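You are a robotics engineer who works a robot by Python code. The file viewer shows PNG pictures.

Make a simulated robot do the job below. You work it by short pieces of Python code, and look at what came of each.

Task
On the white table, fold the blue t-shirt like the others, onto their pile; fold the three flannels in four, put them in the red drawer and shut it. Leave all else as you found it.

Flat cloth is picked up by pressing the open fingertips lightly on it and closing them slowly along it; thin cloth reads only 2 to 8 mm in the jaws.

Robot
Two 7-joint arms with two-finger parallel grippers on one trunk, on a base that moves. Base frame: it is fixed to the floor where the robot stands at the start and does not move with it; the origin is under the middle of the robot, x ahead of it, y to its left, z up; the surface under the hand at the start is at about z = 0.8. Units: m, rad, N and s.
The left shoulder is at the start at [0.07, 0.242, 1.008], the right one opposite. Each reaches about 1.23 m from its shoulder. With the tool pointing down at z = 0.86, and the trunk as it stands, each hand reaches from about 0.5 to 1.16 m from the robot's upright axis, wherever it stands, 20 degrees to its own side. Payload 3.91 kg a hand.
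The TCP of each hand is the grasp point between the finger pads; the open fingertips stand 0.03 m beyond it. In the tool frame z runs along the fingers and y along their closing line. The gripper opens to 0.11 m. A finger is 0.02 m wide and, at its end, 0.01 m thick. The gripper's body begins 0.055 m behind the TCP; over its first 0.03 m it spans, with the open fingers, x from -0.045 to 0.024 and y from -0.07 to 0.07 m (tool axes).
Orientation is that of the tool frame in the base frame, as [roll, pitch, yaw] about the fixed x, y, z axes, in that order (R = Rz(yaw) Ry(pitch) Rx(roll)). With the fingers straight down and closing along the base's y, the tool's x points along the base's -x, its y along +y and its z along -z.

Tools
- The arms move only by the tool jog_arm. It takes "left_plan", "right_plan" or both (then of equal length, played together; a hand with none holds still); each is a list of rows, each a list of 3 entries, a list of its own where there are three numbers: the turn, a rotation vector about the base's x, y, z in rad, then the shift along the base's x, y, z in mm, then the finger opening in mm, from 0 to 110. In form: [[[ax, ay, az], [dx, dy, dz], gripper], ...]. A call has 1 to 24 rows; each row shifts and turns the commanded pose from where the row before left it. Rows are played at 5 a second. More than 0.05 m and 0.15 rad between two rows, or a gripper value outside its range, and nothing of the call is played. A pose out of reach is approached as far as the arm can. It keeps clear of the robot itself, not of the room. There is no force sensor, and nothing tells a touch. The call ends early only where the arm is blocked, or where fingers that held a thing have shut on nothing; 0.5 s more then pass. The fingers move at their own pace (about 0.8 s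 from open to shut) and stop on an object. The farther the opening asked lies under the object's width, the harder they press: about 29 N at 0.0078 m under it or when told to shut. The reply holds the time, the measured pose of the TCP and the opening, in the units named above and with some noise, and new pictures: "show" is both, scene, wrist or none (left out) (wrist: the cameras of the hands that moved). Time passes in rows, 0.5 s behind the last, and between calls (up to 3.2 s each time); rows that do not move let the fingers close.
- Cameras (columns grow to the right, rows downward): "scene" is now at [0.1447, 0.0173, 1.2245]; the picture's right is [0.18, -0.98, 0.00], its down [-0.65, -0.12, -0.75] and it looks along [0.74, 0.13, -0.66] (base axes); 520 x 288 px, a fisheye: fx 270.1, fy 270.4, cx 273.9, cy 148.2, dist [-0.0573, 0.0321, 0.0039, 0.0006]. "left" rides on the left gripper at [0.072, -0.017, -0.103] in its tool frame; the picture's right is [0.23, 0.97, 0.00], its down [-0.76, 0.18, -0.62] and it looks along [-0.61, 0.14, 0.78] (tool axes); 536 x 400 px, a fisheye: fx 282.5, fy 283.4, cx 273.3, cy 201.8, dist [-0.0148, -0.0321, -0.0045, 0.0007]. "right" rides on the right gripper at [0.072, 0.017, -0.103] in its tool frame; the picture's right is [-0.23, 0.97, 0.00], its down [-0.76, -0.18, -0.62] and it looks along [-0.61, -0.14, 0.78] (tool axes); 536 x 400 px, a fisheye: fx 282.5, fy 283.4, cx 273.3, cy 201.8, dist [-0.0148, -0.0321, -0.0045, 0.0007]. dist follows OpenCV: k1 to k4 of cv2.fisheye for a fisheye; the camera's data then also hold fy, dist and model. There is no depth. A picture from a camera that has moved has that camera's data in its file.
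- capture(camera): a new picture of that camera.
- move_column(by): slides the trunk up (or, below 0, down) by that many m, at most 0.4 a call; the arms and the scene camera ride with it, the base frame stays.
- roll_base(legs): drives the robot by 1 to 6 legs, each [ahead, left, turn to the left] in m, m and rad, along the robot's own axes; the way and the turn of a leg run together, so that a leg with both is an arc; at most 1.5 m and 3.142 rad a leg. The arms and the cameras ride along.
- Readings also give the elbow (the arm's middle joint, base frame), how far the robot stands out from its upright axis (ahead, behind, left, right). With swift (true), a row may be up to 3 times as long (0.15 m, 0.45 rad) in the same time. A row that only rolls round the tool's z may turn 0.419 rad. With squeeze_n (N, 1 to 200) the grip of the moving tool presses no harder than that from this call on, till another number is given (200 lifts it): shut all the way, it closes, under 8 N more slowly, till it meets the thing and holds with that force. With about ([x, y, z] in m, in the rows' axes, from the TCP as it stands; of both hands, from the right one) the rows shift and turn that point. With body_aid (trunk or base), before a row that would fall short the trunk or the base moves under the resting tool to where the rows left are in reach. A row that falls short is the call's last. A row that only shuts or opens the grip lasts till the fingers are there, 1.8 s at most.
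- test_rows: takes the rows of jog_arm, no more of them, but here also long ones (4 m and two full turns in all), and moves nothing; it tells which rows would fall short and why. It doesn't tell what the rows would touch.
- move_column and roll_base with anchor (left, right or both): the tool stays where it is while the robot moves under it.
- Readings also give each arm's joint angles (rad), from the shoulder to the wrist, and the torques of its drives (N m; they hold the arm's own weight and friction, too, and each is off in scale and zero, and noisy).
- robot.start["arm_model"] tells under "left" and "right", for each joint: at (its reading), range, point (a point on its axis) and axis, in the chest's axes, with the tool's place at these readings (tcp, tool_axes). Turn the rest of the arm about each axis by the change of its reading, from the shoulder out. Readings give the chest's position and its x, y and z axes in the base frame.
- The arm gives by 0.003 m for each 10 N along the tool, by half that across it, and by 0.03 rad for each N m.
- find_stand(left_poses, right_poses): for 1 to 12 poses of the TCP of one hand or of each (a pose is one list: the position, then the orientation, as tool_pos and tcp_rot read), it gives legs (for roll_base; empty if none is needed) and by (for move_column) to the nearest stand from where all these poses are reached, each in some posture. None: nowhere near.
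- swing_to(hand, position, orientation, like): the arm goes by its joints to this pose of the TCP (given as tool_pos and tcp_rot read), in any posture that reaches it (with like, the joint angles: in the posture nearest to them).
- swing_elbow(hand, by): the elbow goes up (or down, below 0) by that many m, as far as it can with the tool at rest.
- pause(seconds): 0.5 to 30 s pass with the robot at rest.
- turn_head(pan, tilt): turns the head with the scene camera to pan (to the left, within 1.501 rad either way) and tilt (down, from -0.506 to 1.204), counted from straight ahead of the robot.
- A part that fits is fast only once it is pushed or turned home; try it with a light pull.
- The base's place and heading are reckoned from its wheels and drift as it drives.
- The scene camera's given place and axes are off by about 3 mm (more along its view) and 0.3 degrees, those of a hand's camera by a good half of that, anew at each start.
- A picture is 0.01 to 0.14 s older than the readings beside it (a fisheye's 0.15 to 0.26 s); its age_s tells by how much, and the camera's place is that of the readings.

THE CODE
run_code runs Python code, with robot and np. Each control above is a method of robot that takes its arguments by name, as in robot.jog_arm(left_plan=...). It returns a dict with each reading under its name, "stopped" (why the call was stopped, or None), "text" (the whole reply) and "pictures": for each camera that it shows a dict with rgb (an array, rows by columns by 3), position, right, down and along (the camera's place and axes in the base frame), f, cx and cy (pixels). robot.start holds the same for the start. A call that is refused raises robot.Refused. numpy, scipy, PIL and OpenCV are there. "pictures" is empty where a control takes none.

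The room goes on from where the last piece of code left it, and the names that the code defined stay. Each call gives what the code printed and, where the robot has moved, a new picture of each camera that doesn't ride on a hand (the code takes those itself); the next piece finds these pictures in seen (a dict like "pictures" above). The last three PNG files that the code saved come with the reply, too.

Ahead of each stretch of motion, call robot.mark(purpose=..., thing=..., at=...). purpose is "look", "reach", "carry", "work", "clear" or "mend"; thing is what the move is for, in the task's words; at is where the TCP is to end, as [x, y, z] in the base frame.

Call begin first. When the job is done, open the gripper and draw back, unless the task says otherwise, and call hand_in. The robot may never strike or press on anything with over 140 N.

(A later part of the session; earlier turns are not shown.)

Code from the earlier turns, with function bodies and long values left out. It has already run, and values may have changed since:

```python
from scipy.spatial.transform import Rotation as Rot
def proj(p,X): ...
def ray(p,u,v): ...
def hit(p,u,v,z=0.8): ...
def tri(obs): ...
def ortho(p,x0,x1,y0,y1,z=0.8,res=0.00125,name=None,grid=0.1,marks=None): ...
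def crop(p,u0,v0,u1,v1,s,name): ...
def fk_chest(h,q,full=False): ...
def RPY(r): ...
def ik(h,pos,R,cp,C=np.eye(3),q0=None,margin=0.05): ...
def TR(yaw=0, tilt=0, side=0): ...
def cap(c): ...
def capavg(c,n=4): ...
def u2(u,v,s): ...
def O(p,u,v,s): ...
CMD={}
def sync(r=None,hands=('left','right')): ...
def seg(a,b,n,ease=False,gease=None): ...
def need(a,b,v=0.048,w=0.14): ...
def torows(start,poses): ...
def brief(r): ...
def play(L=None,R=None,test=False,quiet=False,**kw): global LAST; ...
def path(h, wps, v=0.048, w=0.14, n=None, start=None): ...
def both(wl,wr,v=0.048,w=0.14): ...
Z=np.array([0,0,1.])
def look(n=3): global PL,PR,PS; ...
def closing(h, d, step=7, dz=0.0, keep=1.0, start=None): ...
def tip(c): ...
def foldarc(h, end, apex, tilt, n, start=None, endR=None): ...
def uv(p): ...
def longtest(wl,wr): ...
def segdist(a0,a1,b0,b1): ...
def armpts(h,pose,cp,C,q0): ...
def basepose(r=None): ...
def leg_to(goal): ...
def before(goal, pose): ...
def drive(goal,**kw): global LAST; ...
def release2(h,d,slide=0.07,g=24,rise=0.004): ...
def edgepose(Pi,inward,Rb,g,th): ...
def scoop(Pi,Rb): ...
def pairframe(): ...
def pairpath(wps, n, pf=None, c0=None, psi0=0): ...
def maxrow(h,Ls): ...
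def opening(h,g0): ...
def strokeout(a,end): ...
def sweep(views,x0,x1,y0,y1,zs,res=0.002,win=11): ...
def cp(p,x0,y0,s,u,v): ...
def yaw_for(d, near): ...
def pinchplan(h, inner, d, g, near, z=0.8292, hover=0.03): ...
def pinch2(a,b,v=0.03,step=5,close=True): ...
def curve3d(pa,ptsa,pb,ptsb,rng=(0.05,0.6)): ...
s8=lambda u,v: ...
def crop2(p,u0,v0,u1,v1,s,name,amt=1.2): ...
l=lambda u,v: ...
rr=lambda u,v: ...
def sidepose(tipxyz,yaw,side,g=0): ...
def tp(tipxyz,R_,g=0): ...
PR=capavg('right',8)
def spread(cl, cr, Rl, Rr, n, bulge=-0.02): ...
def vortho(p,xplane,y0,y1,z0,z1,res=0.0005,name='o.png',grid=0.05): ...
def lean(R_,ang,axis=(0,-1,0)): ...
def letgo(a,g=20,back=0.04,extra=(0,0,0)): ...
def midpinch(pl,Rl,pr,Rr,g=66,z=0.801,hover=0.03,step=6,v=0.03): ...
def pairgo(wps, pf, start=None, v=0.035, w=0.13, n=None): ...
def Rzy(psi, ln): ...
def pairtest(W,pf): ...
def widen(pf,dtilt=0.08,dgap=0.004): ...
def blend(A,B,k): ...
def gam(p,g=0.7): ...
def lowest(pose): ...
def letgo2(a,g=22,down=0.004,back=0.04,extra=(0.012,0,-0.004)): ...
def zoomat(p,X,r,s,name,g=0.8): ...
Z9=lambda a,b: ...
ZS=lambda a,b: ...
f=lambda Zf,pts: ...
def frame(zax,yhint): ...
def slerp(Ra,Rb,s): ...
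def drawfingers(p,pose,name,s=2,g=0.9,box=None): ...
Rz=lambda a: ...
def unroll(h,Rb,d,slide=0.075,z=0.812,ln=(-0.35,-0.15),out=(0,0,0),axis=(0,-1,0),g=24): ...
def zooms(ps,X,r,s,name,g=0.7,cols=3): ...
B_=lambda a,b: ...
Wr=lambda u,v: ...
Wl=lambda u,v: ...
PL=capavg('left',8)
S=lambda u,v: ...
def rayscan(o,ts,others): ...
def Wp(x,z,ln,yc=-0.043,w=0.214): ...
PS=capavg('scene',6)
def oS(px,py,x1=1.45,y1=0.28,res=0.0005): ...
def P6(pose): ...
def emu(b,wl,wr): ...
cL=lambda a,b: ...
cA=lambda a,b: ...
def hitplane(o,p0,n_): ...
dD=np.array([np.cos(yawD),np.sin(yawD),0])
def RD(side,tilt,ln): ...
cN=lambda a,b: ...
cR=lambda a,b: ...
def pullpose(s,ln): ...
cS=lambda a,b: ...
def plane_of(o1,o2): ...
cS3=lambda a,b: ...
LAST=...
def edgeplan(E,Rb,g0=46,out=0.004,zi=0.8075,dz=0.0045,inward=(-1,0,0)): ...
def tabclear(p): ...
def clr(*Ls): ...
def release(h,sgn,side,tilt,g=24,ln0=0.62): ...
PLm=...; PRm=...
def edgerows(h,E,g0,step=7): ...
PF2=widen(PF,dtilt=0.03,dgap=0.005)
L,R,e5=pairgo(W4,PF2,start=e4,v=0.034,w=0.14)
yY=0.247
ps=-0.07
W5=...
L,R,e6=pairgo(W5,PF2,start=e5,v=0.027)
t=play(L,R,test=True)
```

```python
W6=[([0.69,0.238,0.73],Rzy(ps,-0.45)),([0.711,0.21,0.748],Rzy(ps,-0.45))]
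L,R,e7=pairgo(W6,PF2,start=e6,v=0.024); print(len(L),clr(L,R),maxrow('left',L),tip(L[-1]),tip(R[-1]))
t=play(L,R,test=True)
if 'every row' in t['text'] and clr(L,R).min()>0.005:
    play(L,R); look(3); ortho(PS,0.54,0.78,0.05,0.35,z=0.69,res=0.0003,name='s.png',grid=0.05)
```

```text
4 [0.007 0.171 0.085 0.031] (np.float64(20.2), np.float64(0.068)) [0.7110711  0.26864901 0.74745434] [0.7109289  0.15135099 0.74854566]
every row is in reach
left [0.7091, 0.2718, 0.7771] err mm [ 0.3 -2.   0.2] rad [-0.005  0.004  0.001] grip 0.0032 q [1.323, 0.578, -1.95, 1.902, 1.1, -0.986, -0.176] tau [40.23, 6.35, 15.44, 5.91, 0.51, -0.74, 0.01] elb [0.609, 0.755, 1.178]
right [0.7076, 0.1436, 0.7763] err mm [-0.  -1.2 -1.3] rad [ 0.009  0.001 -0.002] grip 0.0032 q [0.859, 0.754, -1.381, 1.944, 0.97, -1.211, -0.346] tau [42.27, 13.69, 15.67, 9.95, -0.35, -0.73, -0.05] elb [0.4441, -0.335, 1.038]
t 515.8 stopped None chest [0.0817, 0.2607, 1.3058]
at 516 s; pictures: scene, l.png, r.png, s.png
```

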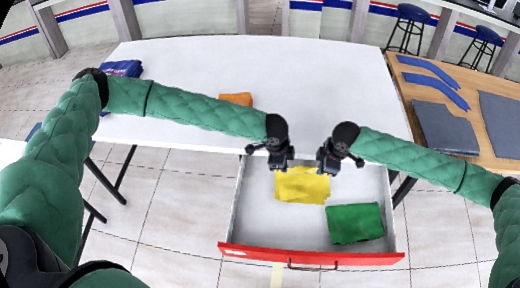

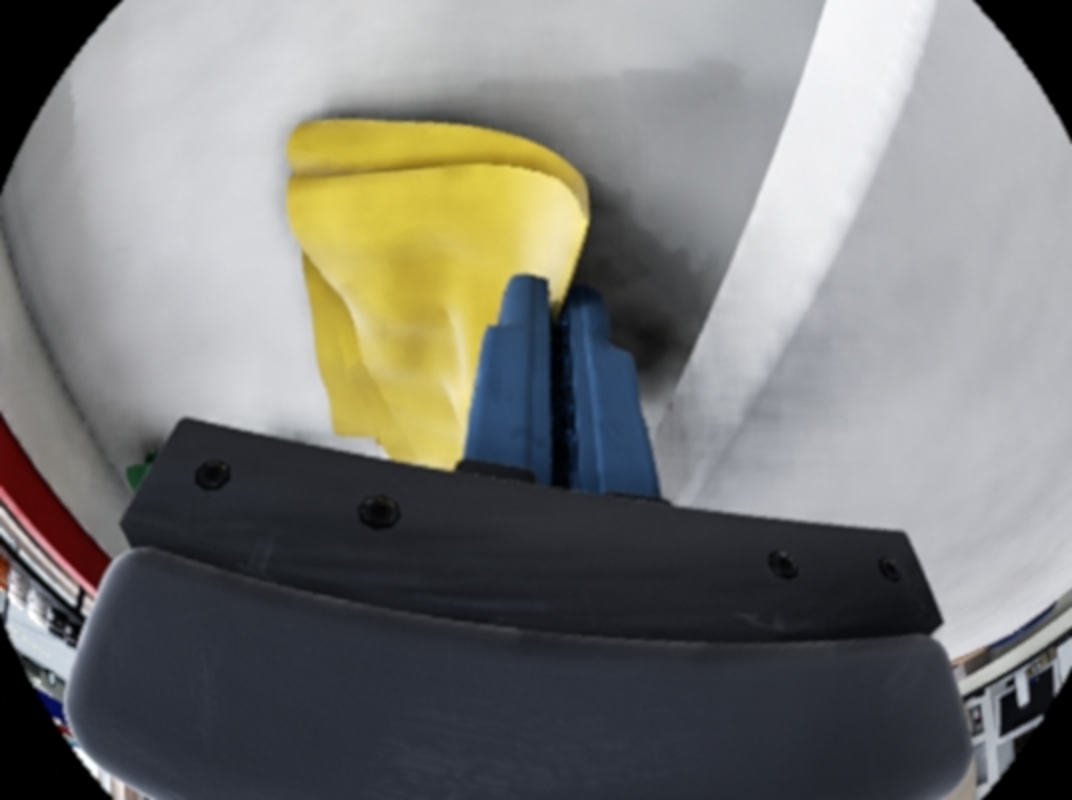

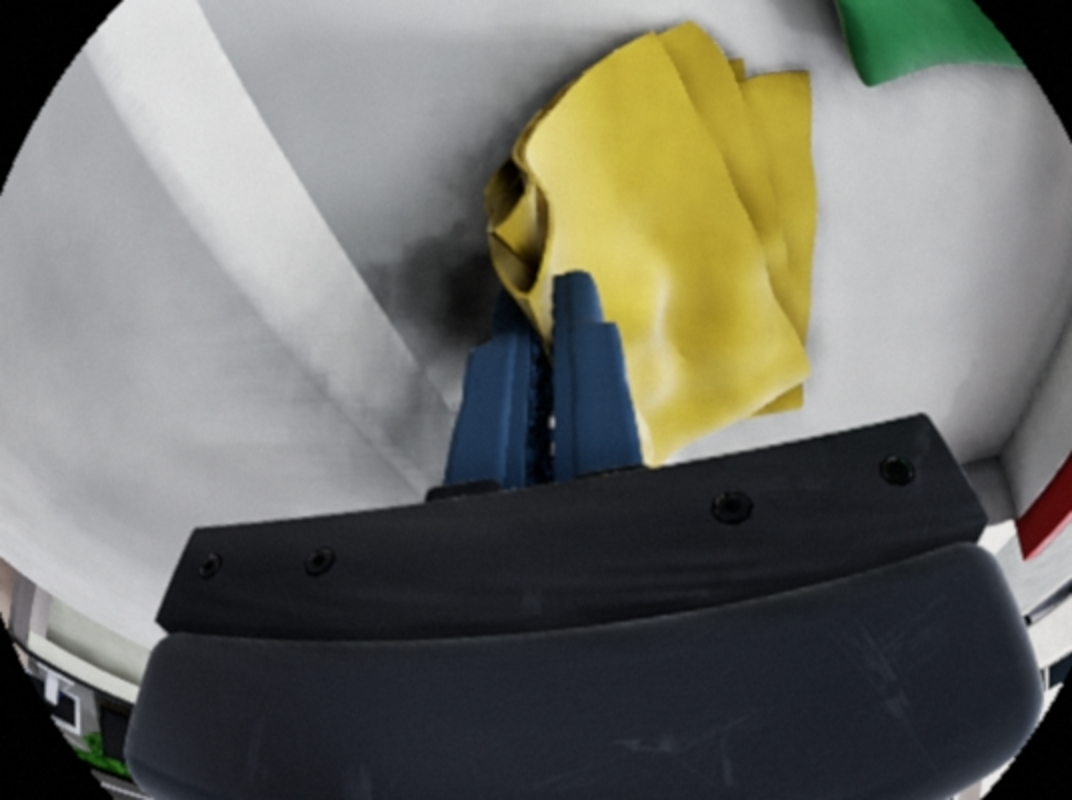

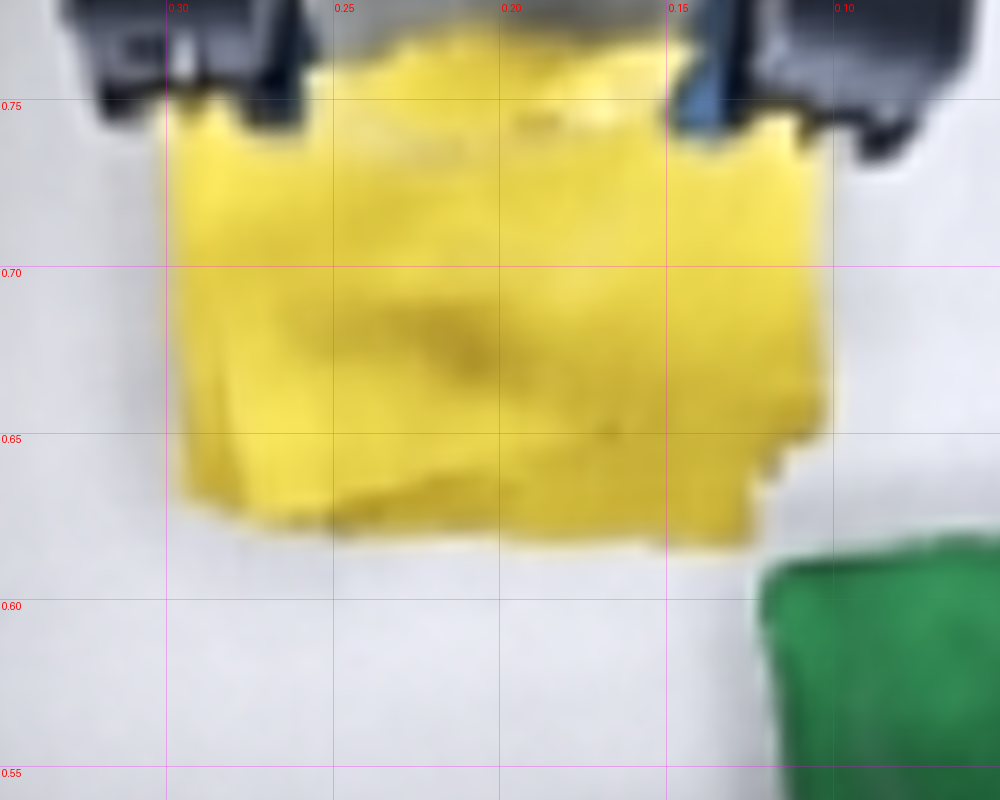

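```python
def handgo(h,tipxyz,dlean,n):
    a=CMD[h]; return seg(a,tp(tipxyz,lean(a[1],dlean),0),n,ease=True)
L=handgo('left',[0.718,0.268,0.712],0.3,5); R=handgo('right',[0.686,0.156,0.703],0.03,5)
print(clr(L,R),maxrow('left',L),maxrow('right',R))
t=play(L,R,test=True)
if 'every row' in t['text'] and clr(L,R).min()>0.003:
    robot.mark(purpose='carry',thing='folded yellow flannel: set it down level',at=list(map(float,R[-1][0])))
    play(L,R); look(3); ortho(PS,0.54,0.78,0.05,0.35,z=0.69,res=0.0003,name='s.png',grid=0.05)
```

```text
[-0.005  0.173  0.061  0.009] (np.float64(9.3), np.float64(0.074)) (np.float64(13.1), np.float64(0.007))
every row is in reach
at 516 s; pictures: scene
```

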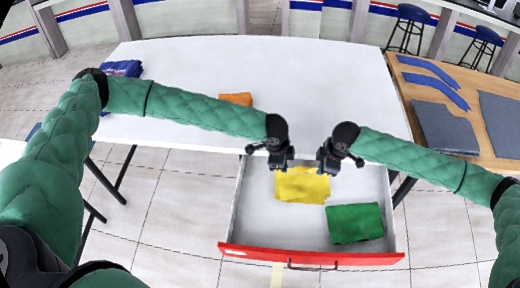

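```python
L=handgo('left',[0.718,0.268,0.712],0.33,5); R=handgo('right',[0.682,0.156,0.703],0.2,5)
print(clr(L),clr(R))
t=play(L,R,test=True)
if 'every row' in t['text'] and clr(L,R).min()>0.003:
    robot.mark(purpose='carry',thing='folded yellow flannel: set it down level',at=list(map(float,R[-1][0])))
    play(L,R); look(3); ortho(PS,0.54,0.78,0.05,0.35,z=0.69,res=0.0003,name='s.png',grid=0.05)
```

```text
[0.015 0.169 0.059 0.017] [0.01  0.153 0.135 0.008]
every row is in reach
left [0.7056, 0.2712, 0.739] err mm [-0.7 -2.  -0.1] rad [-0.004  0.004 -0.   ] grip 0.0032 q [1.216, 0.579, -1.967, 1.946, 0.559, -1.026, 0.073] tau [38.21, 8.65, 14.18, 4.91, 0.22, -1.08, 0.04] elb [0.592, 0.757, 1.13]
right [0.6735, 0.1491, 0.7314] err mm [ 0.5 -0.3  0.6] rad [ 0.007 -0.002  0.001] grip 0.0032 q [0.749, 0.771, -1.415, 2.002, 0.627, -1.103, -0.236] tau [33.67, 16.25, 11.52, 10.05, 0.06, -1.0, -0.21] elb [0.407, -0.341, 1.008]
t 517.2 stopped None chest [0.0803, 0.2613, 1.306]
at 517 s; pictures: scene, l.png, r.png, s.png
```

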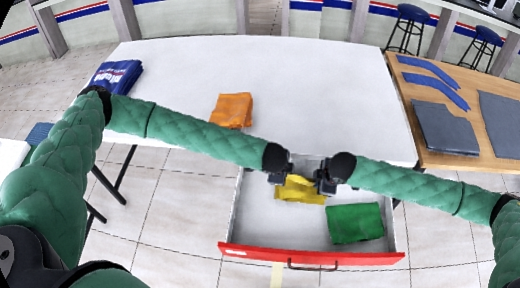

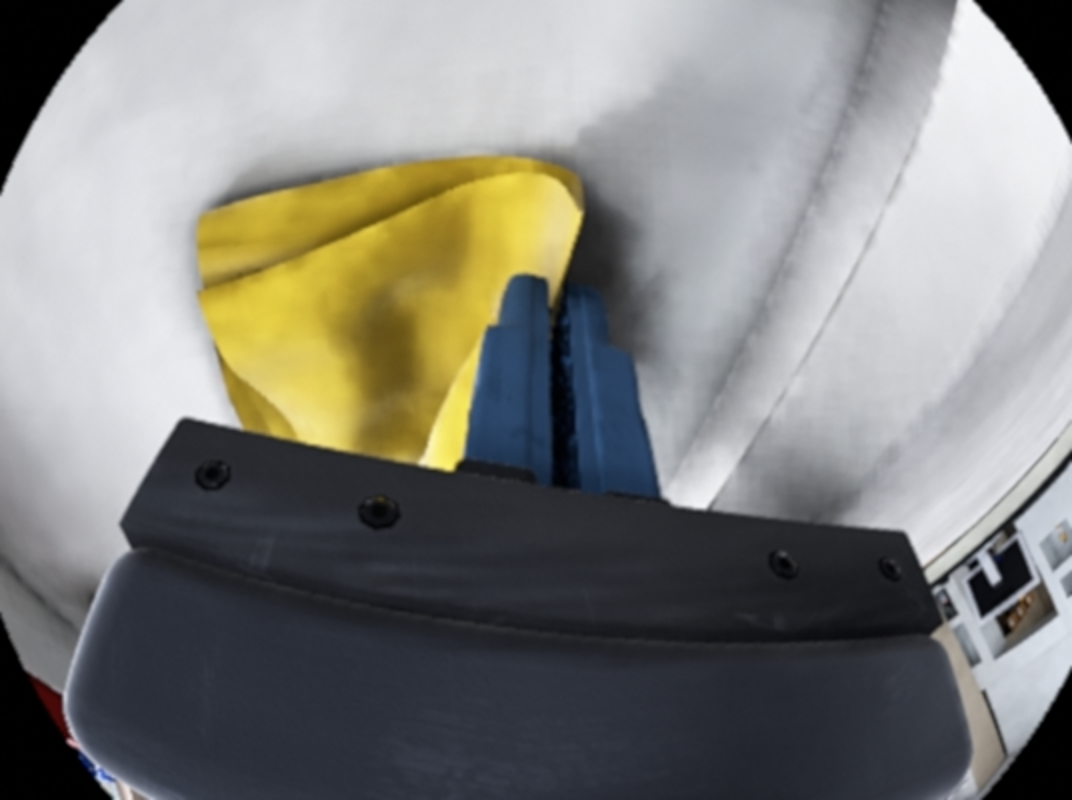

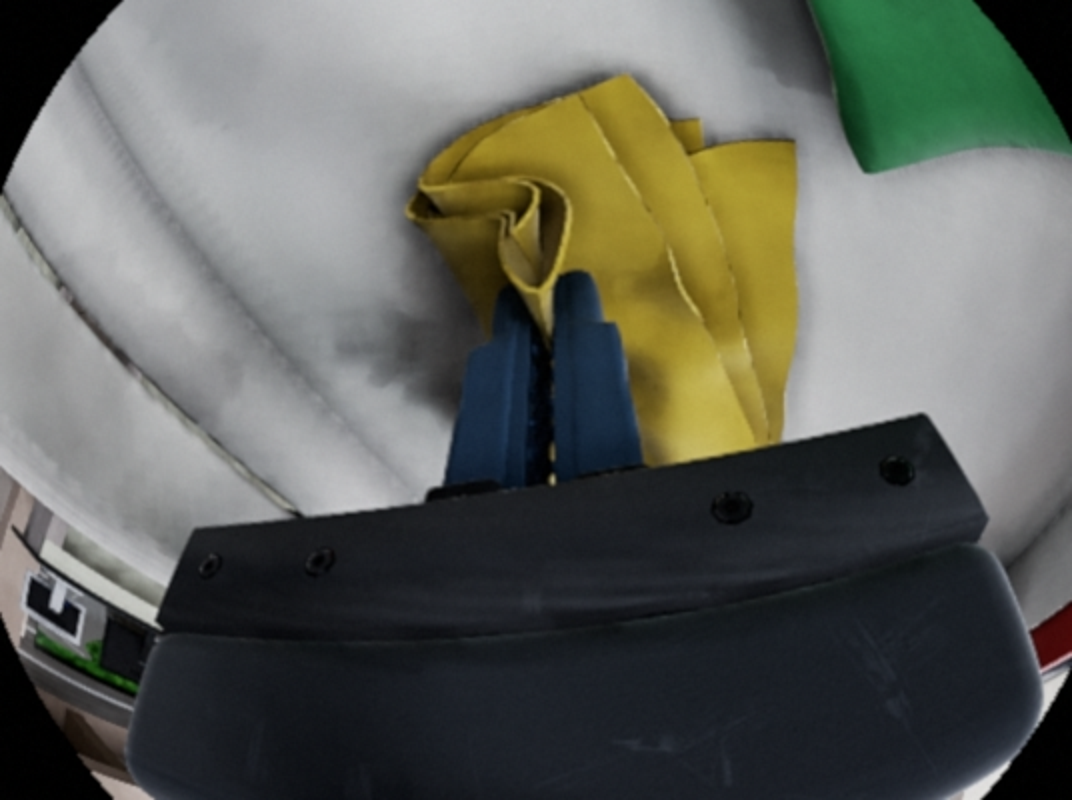

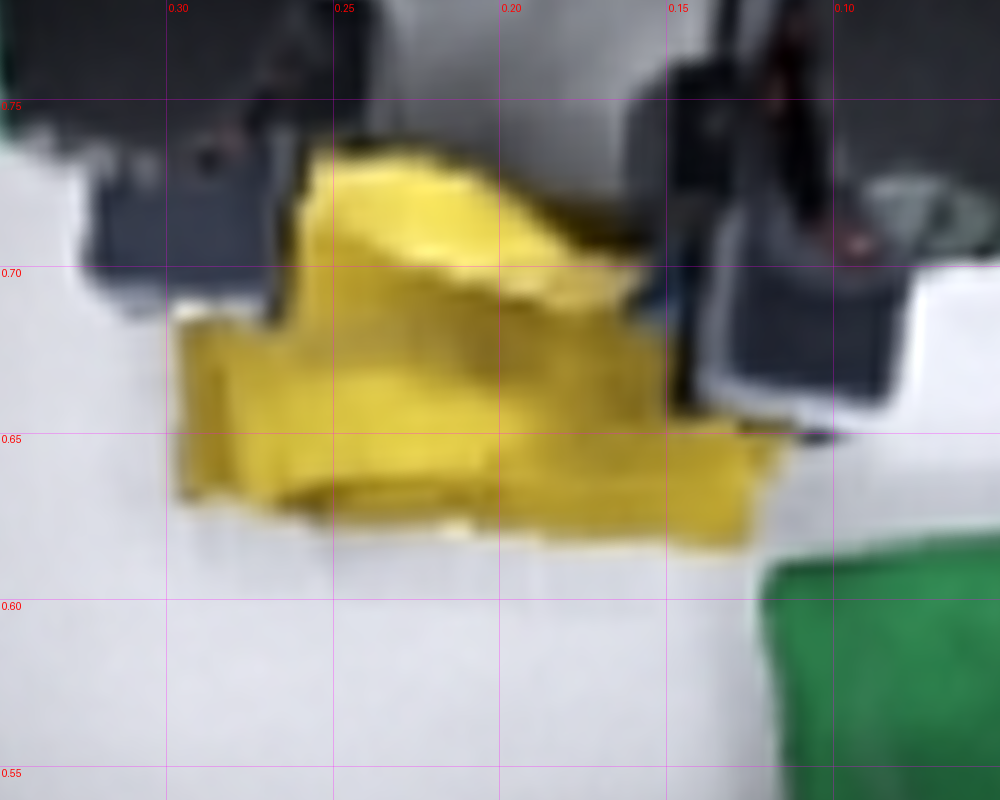

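```python
def pairpose(c_,Rm,pf): return [[np.array(c_)+Rm@d,Rm@R_,g] for h,d,R_,g in pf[1]]
yY=0.252
Wa=[pairpose([0.695,0.225,0.77],Rzy(ps,-0.75),PF2),pairpose([0.69,yY,0.85],Rzy(ps,-1.05),PF2)]
L,R=both([w[0] for w in Wa],[w[1] for w in Wa],v=0.03)
e8=[np.array([0.69,yY,0.85]),Rzy(ps,-1.05),0]
print(len(L),clr(L,R),maxrow('left',L))
W2=[([0.718,yY,0.822],Rzy(ps,-1.1)),([0.718,yY,0.802],Rzy(ps,-1.1)),([0.66,yY,0.778],Rzy(ps,-1.1)),([0.612,yY,0.746],Rzy(ps,-1.0)),([0.575,yY,0.712],Rzy(ps,-0.86))]
L2,R2,e9=pairgo(W2,PF2,start=e8,v=0.025); print(len(L2),clr(L2,R2))
t=play(L+L2,R+R2,test=True)
if 'every row' in t['text'] and clr(L,R).min()>0.004:
    robot.mark(purpose='mend',thing='folded yellow flannel: turn it over to level its layers',at=list(map(float,R2[-1][0])))
    play(L,R)
```

```text
6 [0.026 0.158 0.077 0.029] (np.float64(26.5), np.float64(0.098))
11 [0.024 0.024 0.049 0.015]
every row is in reach
left [0.6711, 0.3153, 0.8727] err mm [-0.7 -0.5  0.1] rad [-0.009  0.002 -0.006] grip 0.0032 q [1.306, 0.726, -1.96, 2.255, 0.3, -1.239, 0.168] tau [33.62, 7.18, 13.71, 6.81, 0.14, -1.19, 0.08] elb [0.565, 0.824, 1.183]
right [0.6699, 0.1869, 0.8715] err mm [-0.6  0.1 -1.1] rad [ 0.004  0.004 -0.   ] grip 0.0032 q [0.778, 0.768, -1.384, 2.246, 0.234, -1.257, -0.087] tau [34.28, 14.19, 12.17, 10.82, -0.67, -0.76, -0.09] elb [0.417, -0.34, 1.018]
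t 518.8 stopped None chest [0.0796, 0.2626, 1.3075]
at 519 s; pictures: scene
```

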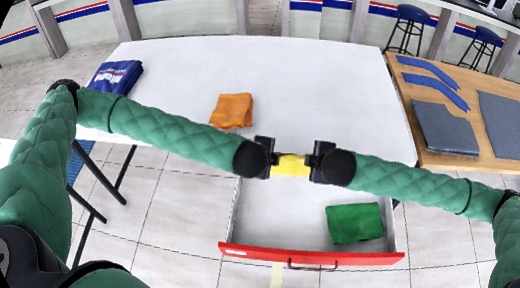

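```python
look(3)
```

```text
at 521 s; pictures: l.png, r.png, s.png
```

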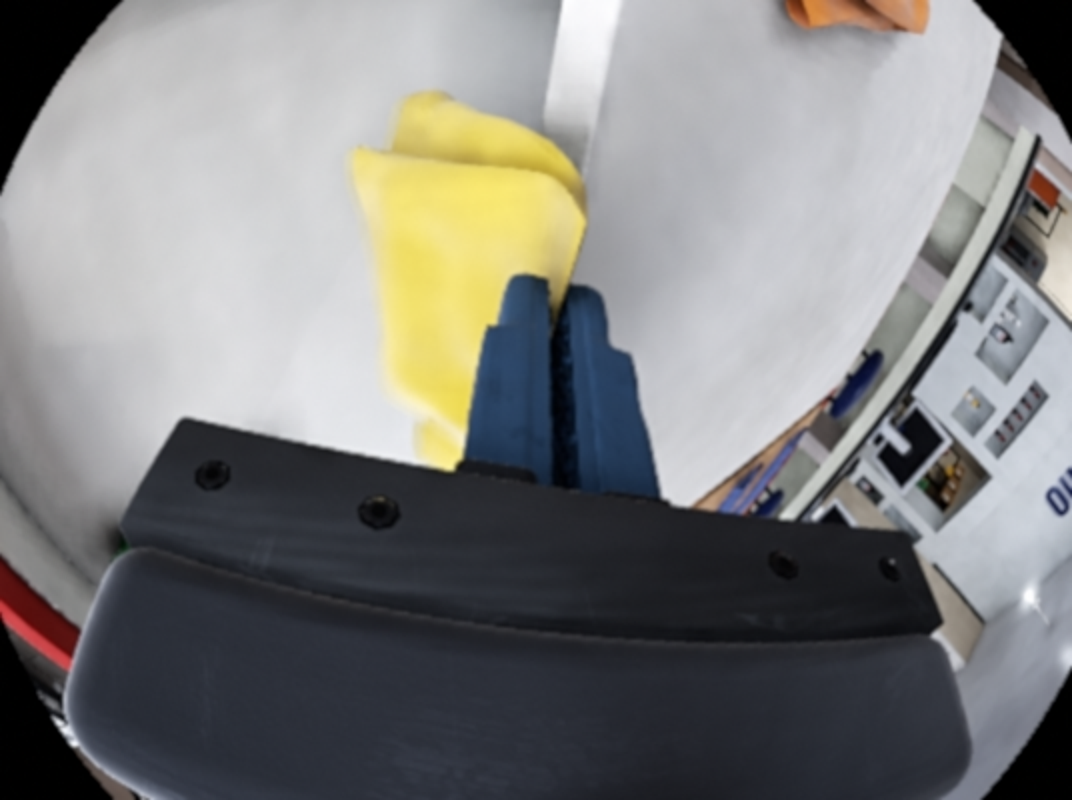

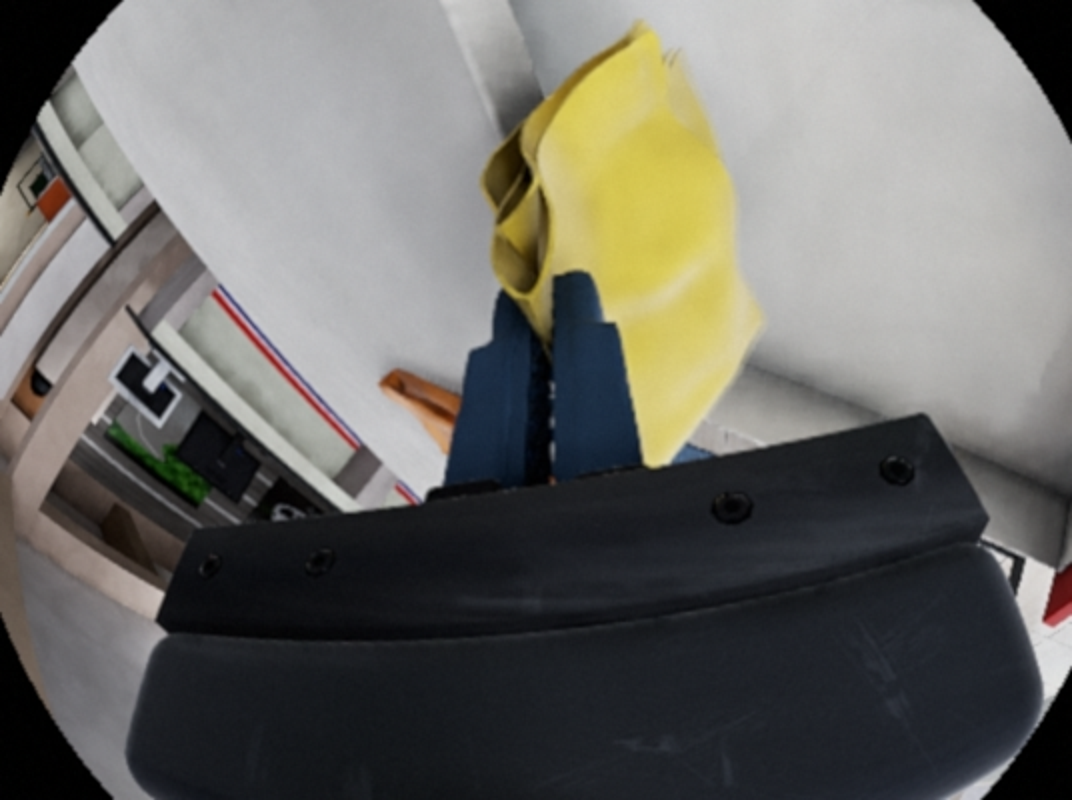

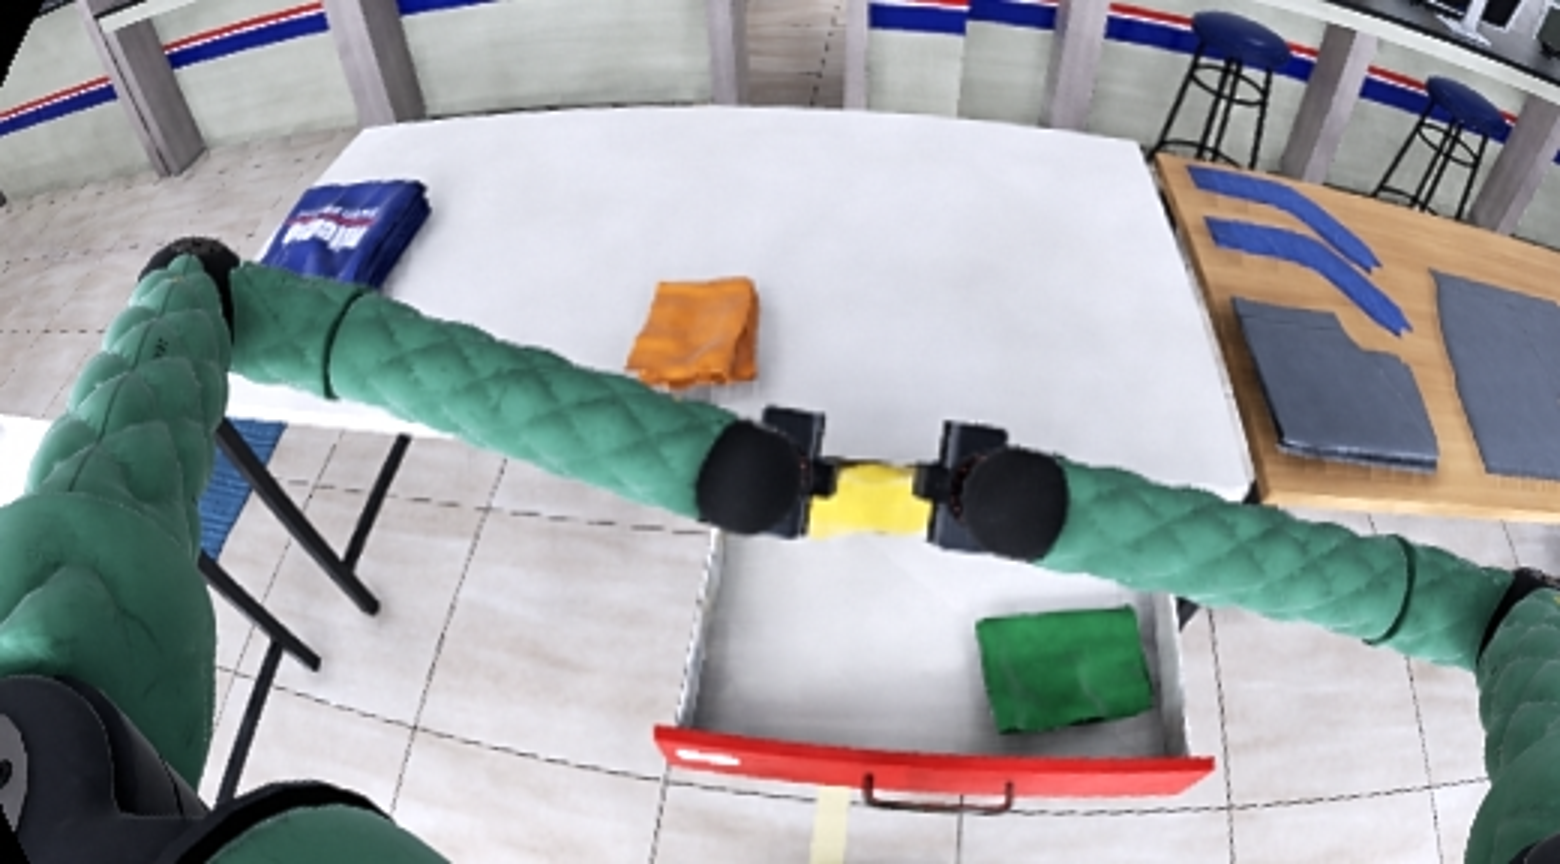

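```python
W2=[([0.718,yY,0.822],Rzy(ps,-1.1)),([0.718,yY,0.80],Rzy(ps,-1.1)),([0.665,yY,0.772],Rzy(ps,-1.1)),([0.615,yY,0.738],Rzy(ps,-1.02)),([0.568,yY,0.709],Rzy(ps,-0.86))]
L2,R2,e9=pairgo(W2,PF2,start=e8,v=0.025); print(len(L2),clr(L2,R2))
t=play(L2,R2,test=True)
if 'every row' in t['text'] and clr(L2,R2).min()>0.004:
    play(L2,R2); look(3); ortho(PS,0.50,0.78,0.08,0.40,z=0.69,res=0.0003,name='s.png',grid=0.05)
```

```text
11 [0.022 0.017 0.046 0.012]
every row is in reach
left [0.5546, 0.3148, 0.7349] err mm [ 0.2 -1.   0.3] rad [-0.008 -0.006 -0.001] grip 0.0032 q [1.089, 0.684, -2.049, 2.211, 0.197, -1.222, 0.26] tau [29.57, 10.92, 10.33, 9.07, 0.43, -1.17, 0.12] elb [0.538, 0.808, 1.088]
right [0.5529, 0.1861, 0.7338] err mm [-0.2 -0.7 -1. ] rad [ 0.003 -0.001  0.007] grip 0.0032 q [0.59, 0.777, -1.491, 2.208, 0.143, -1.196, -0.017] tau [28.4, 15.28, 10.32, 13.67, -0.46, -0.84, -0.29] elb [0.353, -0.342, 0.967]
t 525.0 stopped None chest [0.0785, 0.262, 1.3062]
at 525 s; pictures: scene, l.png, r.png, s.png
```

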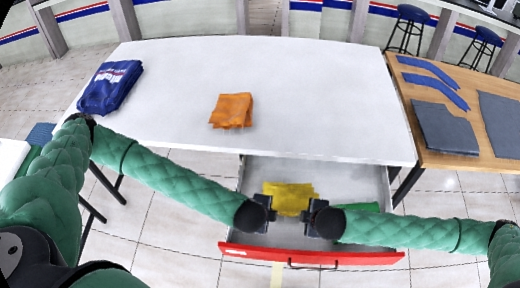

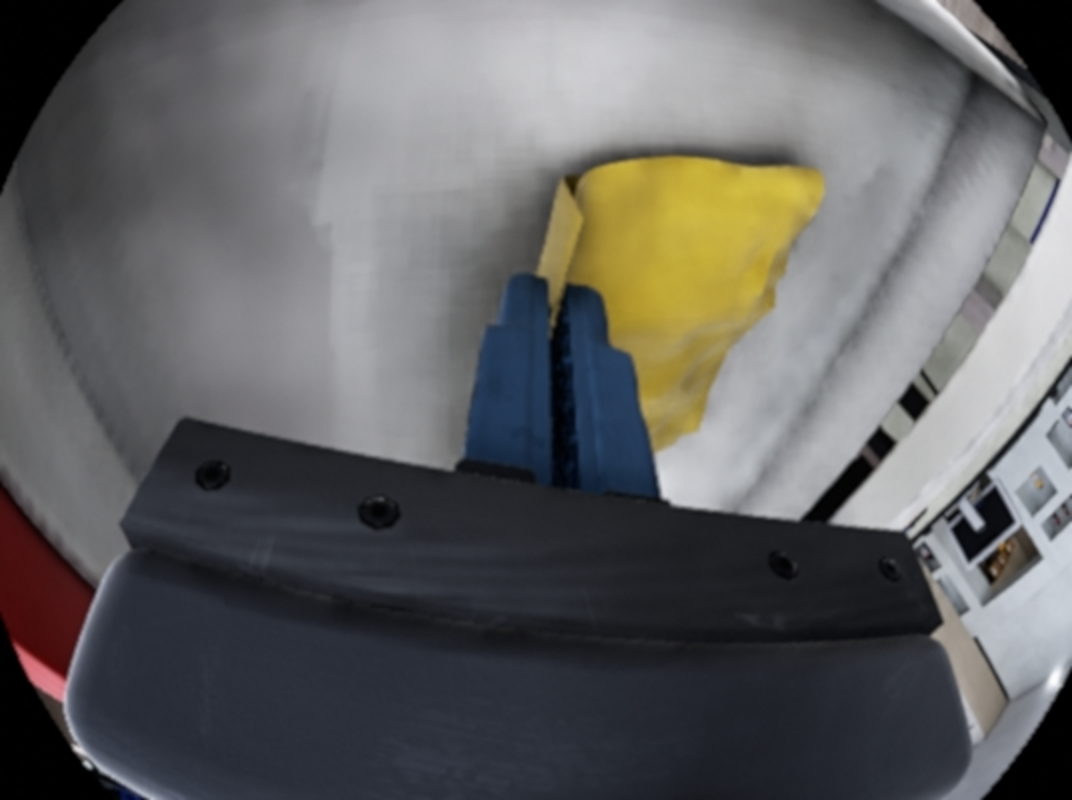

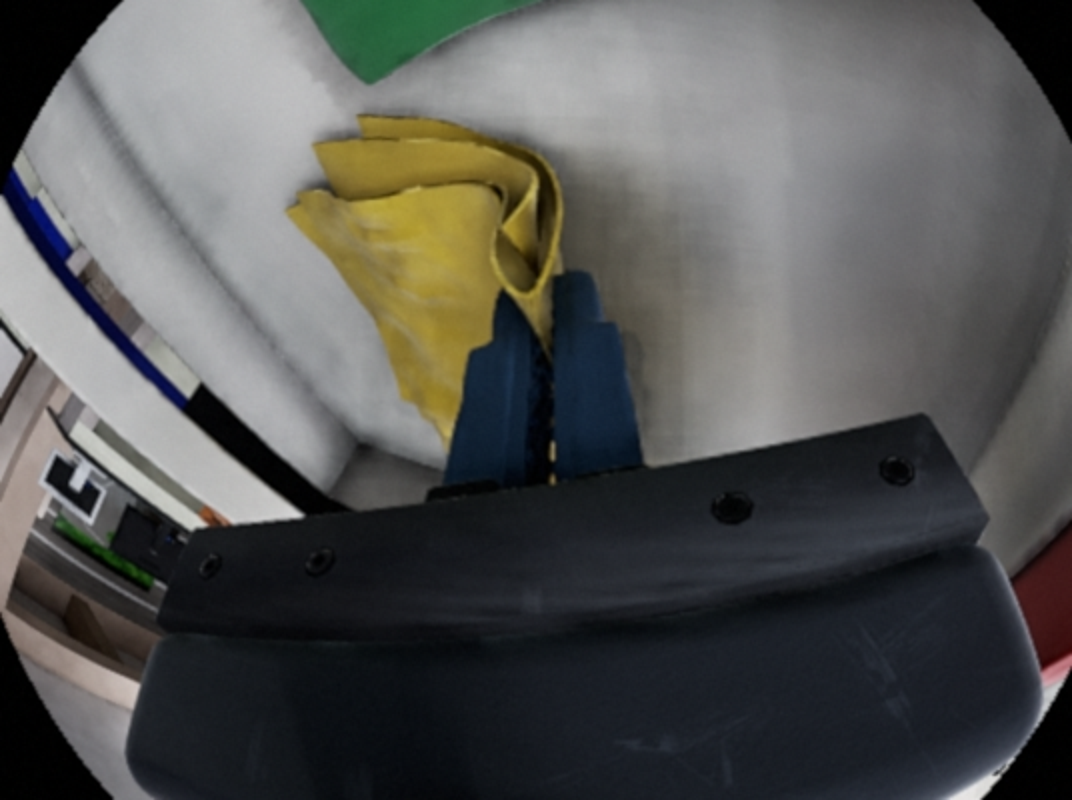

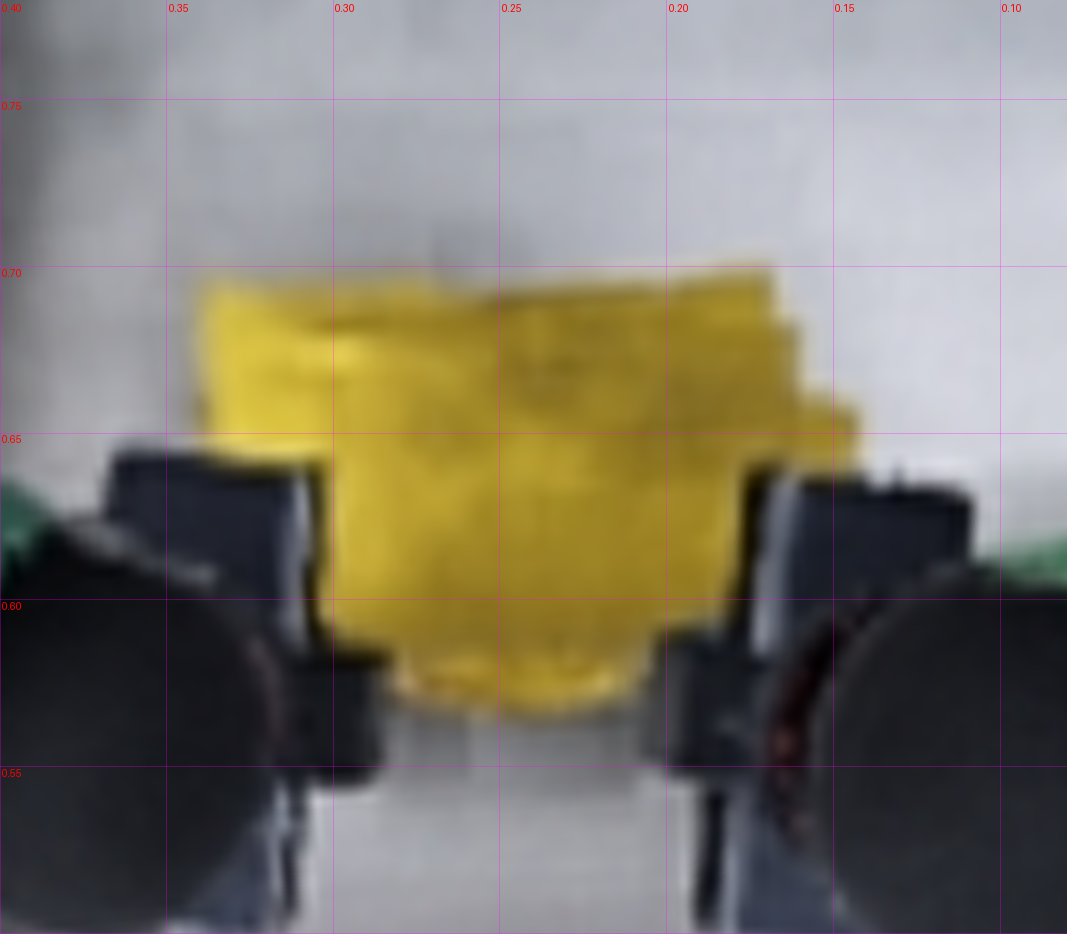

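```python
def release2(h,side,tilt,steps,g=24):
    a=CMD[h]; t0=tip(a); out=[[a[0]-Z*0.003,a[1],0],[a[0]-Z*0.003-dD*0.0005,a[1],g]]
    for dx,dz,ln,gg in steps: out.append(tp(t0+dD*dx+Z*dz,RD(side,tilt,ln),gg))
    return out
st=[(-0.008,0.003,0.44,24),(-0.018,0.014,0.34,26),(-0.022,0.028,0.24,34),(-0.016,0.038,0.15,44),(-0.006,0.04,0.1,54)]
L=release2('left',-1,0.18,st); R=release2('right',1,0.18,st)
print(clr(L,R),maxrow('left',L))
t=play(L,R,test=True)
if 'every row' in t['text'] and clr(L,R).min()>0.004:
    robot.mark(purpose='clear',thing='yellow flannel',at=list(map(float,R[-1][0])))
    play(L,R); look(3); ortho(PS,0.50,0.78,0.08,0.40,z=0.69,res=0.0003,name='s.png',grid=0.05)
```

```text
[0.126 0.015 0.043 0.004] (np.float64(14.9), np.float64(0.107))
every row is in reach
at 525 s; pictures: scene
```

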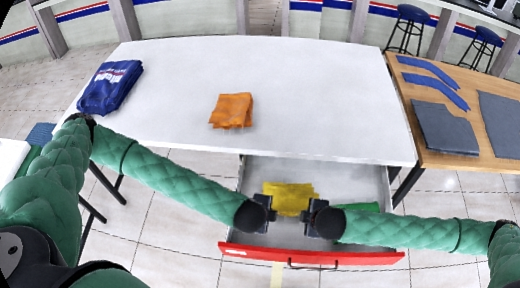

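```python
robot.mark(purpose='clear',thing='yellow flannel',at=list(map(float,R[-1][0])))
play(L,R); look(3); ortho(PS,0.50,0.78,0.08,0.40,z=0.69,res=0.0003,name='s.png',grid=0.05)
```

```text
left [0.5598, 0.3162, 0.7782] err mm [ 0.3 -0.1  0.3] rad [ 0.001 -0.001  0.003] grip 0.0542 q [1.234, 0.709, -1.995, 2.206, 0.813, -1.079, 0.131] tau [32.69, 6.76, 13.02, 8.76, 0.42, 0.02, 0.02] elb [0.56, 0.817, 1.149]
right [0.5587, 0.1866, 0.7786] err mm [ 0.1 -1.7 -0.2] rad [ 0.003 -0.003  0.002] grip 0.0544 q [0.728, 0.747, -1.421, 2.197, 0.745, -1.37, -0.166] tau [33.7, 10.07, 11.9, 12.28, 0.0, 0.05, -0.11] elb [0.406, -0.331, 0.996]
t 527.2 stopped None chest [0.0794, 0.2622, 1.3062]
at 527 s; pictures: scene, l.png, r.png, s.png
```

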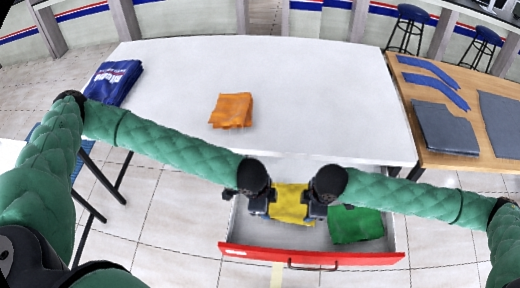

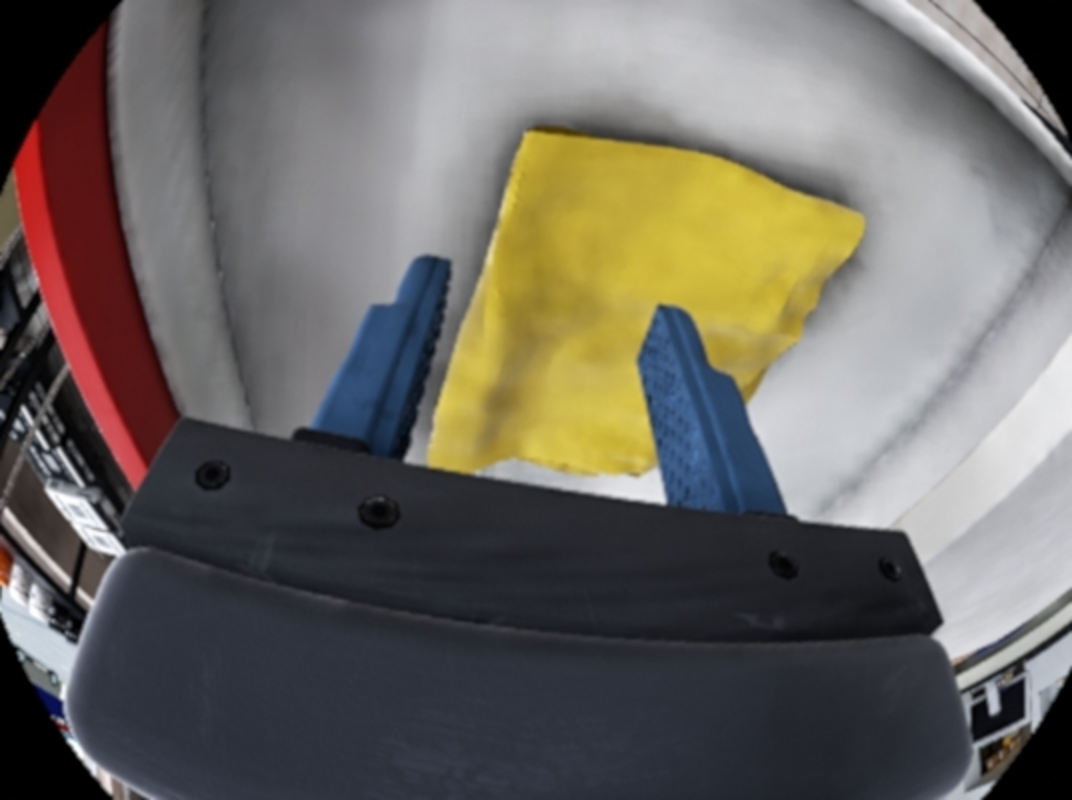

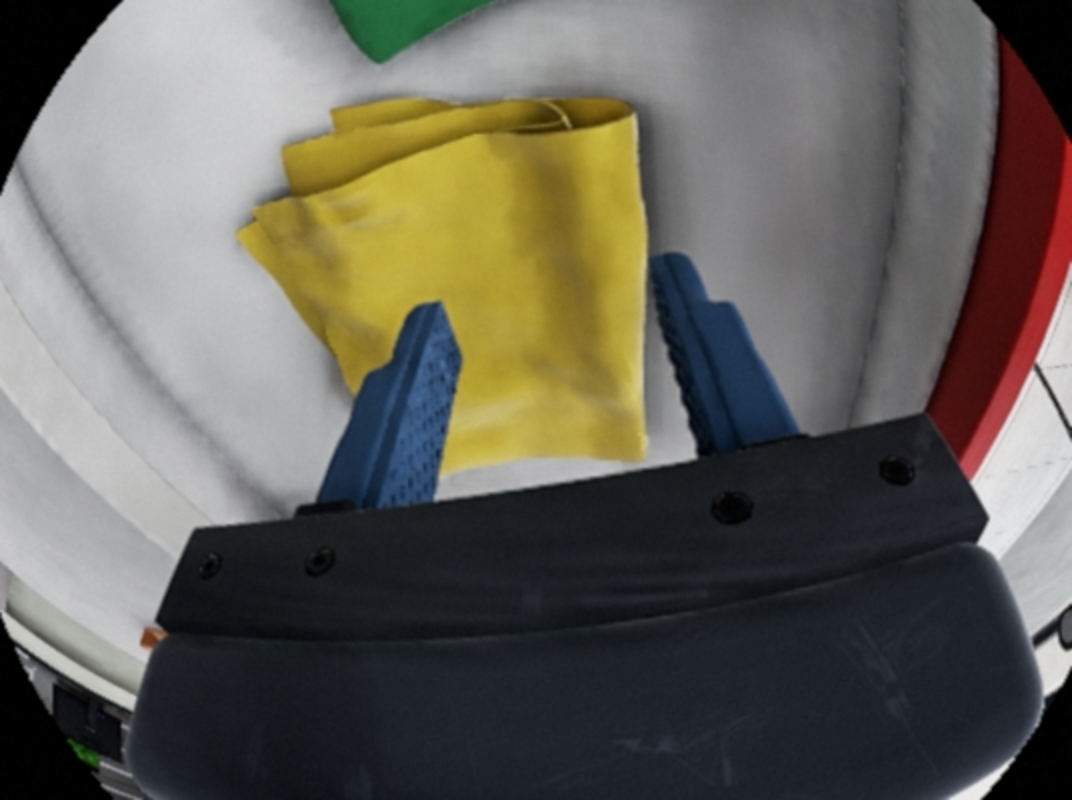

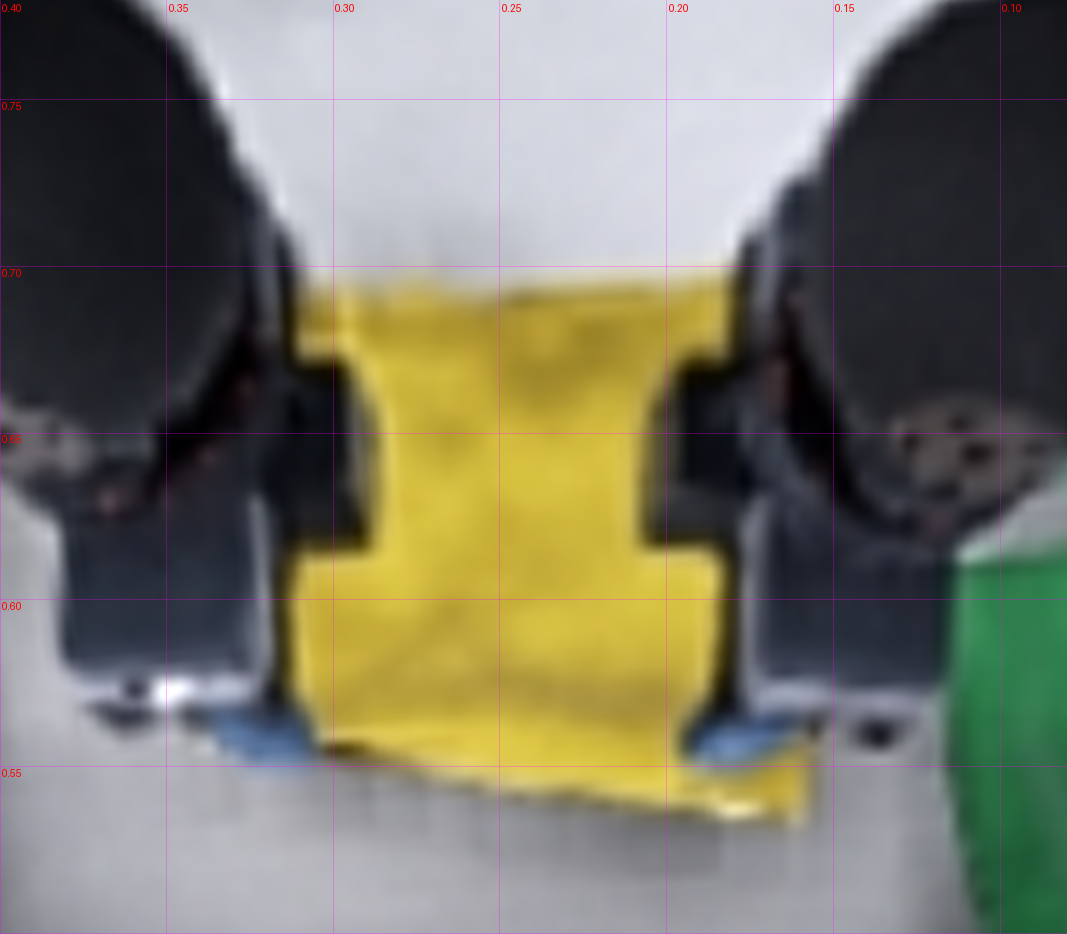

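```python
def lineplanes(pa,pb,y):
    A_=np.array([pa[1],pb[1],[0,1,0]]); b_=np.array([pa[1]@pa[0],pb[1]@pb[0],y]); return np.linalg.solve(A_,b_)
f1=plane_of(O(PL,207,150,2),O(PL,248,410,2)); f2=plane_of(O(PLm,244,100,2),O(PLm,260,330,2)); f3=plane_of(O(PR,903,150,2),O(PR,855,410,2)); f4=plane_of(O(PRm,872,150,2),O(PRm,835,410,2))
print(lineplanes(f1,f2,0.15).round(4),lineplanes(f3,f4,0.15).round(4))
for nm,obs in [('fold L',[O(PL,526,132,2),O(PR,646,460,2)]),('top R',[O(PR,237,235,2),oS(772,260,0.78,0.40,0.0003)])]:
    X,e=tri(obs); print(nm,X.round(4),e)
def oS2(px,py,z=0.69,x1=0.78,y1=0.40,res=0.0003):
    u=proj(PS,np.array([x1-py*res,y1-px*res,z])); return (PS,u[0],u[1])
for nm,obs in [('3rd corner',[O(PR,282,147,2),oS2(858,412)]),('top R',[O(PR,237,235,2),oS2(773,262)]),('fold R',[O(PR,636,112,2),oS2(805,826)])]:
    X,e=tri(obs); print(nm,X.round(4),e)
print([hit(*O(PR,u,v,2),z=0.692).round(4) for u,v in [(636,112),(640,180),(647,260),(644,380)]])
print([hit(*O(PL,u,v,2),z=0.69).round(4) for u,v in [(524,132),(500,210),(470,305),(432,430)]])
```

```text
[0.4159 0.15   0.6579] [0.4326 0.15   0.69  ]
fold L [0.5526 0.3403 0.6975] [array([-1. , -0.2]), array([-0.6,  0.1])]
top R [0.7455 0.166  0.6809] [array([-31.7,  10.9]), array([-3.6,  8.7])]
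3rd corner [0.6612 0.1414 0.678 ] [array([-2. ,  0.5]), array([-0.2,  0.4])]
top R [0.7036 0.1685 0.6817] [array([-2.9,  0.4]), array([-0.4,  0.7])]
fold R [0.5293 0.1596 0.6976] [array([ 0.2, -0.2]), array([-0., -0.])]
[array([0.5294, 0.1618, 0.692 ]), array([0.5326, 0.1868, 0.692 ]), array([0.5355, 0.2204, 0.692 ]), array([0.5458, 0.2852, 0.692 ])]
[array([0.5534, 0.3372, 0.69  ]), array([0.5501, 0.3062, 0.69  ]), array([0.5443, 0.2613, 0.69  ]), array([0.5325, 0.1781, 0.69  ])]
at 527 s; pictures: none, as the robot has not moved
```

```python
def fakecam(P,tcp,R_,Pnow_tcp,Rnow):
    Q=dict(P); M=R_@Rnow.T
    Q['position']=np.array(tcp)+M@(P['position']-np.array(Pnow_tcp))
    for k in ('right','down','along'): Q[k]=M@P[k]
    return Q
Rnow=RPY(LAST['right_tcp_rot']); Rold=Rot.from_rotvec([0.003,-0.001,0.007]).as_matrix()@R2[-1][1]
PRo=fakecam(PR,[0.5529,0.1861,0.7338],Rold,LAST['right_tool_pos'],Rnow)
for nm,a,b in [('bottom',(331,110),(358,116)),('3rd',(282,147),(313,144)),('2nd',(253,210),(298,193)),('top',(237,235),(287,211))]:
    X,e=tri([O(PR,*a,2),O(PRo,*b,2)]); print(nm,X.round(4),e)
```

```text
bottom [0.631  0.1363 0.6806] [array([0.9, 1.2]), array([-1. , -1.4])]
3rd [0.6547 0.1409 0.6844] [array([0.5, 0.7]), array([-0.6, -0.8])]
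2nd [0.6839 0.1613 0.6828] [array([0.4, 0.4]), array([-0.4, -0.5])]
top [0.6987 0.169  0.6835] [array([0.3, 0.3]), array([-0.3, -0.4])]
at 527 s; pictures: none, as the robot has not moved
```

```python
an=-0.125; inw=(np.cos(an),np.sin(an),0)
Rl_=Rot.from_euler('z',an).as_matrix()@TR(-np.pi/2,0.17); Rr_=Rot.from_euler('z',an).as_matrix()@TR(np.pi/2,0.17)
EL=edgeplan([0.5503,0.307],Rl_,g0=40,out=0.005,zi=0.6865,inward=inw); ER=edgeplan([0.533,0.19],Rr_,g0=60,out=0.005,zi=0.6878,inward=inw)
def edgerows2(h,E,g0,n=7):
    rows=seg(CMD[h],E(g0,0.022),2)+[E(g0,0.006),E(g0)]
    for g in np.linspace(g0,12,n+1)[1:]: rows.append(E(g))
    p=E(12); rows.append([p[0],p[1],0])
    return rows
L=edgerows2('left',EL,40); R=edgerows2('right',ER,60)
print(len(L),maxrow('left',L),maxrow('right',R),clr(L,R),lowest(L[3]),lowest(R[3]))
t=play(L[:4],R[:4],test=True)
if 'every row' in t['text']:
    robot.mark(purpose='mend',thing='yellow flannel: pinch its fold anew',at=list(map(float,R[-1][0])))
    play(L[:4],R[:4]); look(2)
```

```text
12 (np.float64(21.4), np.float64(0.068)) (np.float64(21.2), np.float64(0.113)) [ 0.113  0.037  0.027 -0.013] (np.float64(0.7556), np.float64(0.6792)) (np.float64(0.7598), np.float64(0.6809))
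every row is in reach
left [0.5633, 0.31, 0.7159] err mm [ 0.7 -0.6  2.3] rad [0.002 0.005 0.003] grip 0.04 q [1.171, 0.661, -2.03, 2.096, 0.763, -1.011, 0.038] tau [30.46, 6.71, 10.76, 7.57, 0.64, -0.26, 0.04] elb [0.561, 0.797, 1.12]
right [0.5549, 0.1806, 0.7159] err mm [-0.2 -1.5  0.9] rad [ 0.008 -0.003  0.004] grip 0.0602 q [0.663, 0.737, -1.442, 2.105, 0.686, -1.299, -0.115] tau [28.44, 11.29, 9.73, 10.79, 0.24, -0.32, -0.08] elb [0.388, -0.326, 0.976]
t 528.3 stopped None chest [0.079, 0.2622, 1.3079]
at 528 s; pictures: scene, l.png, r.png, s.png
```

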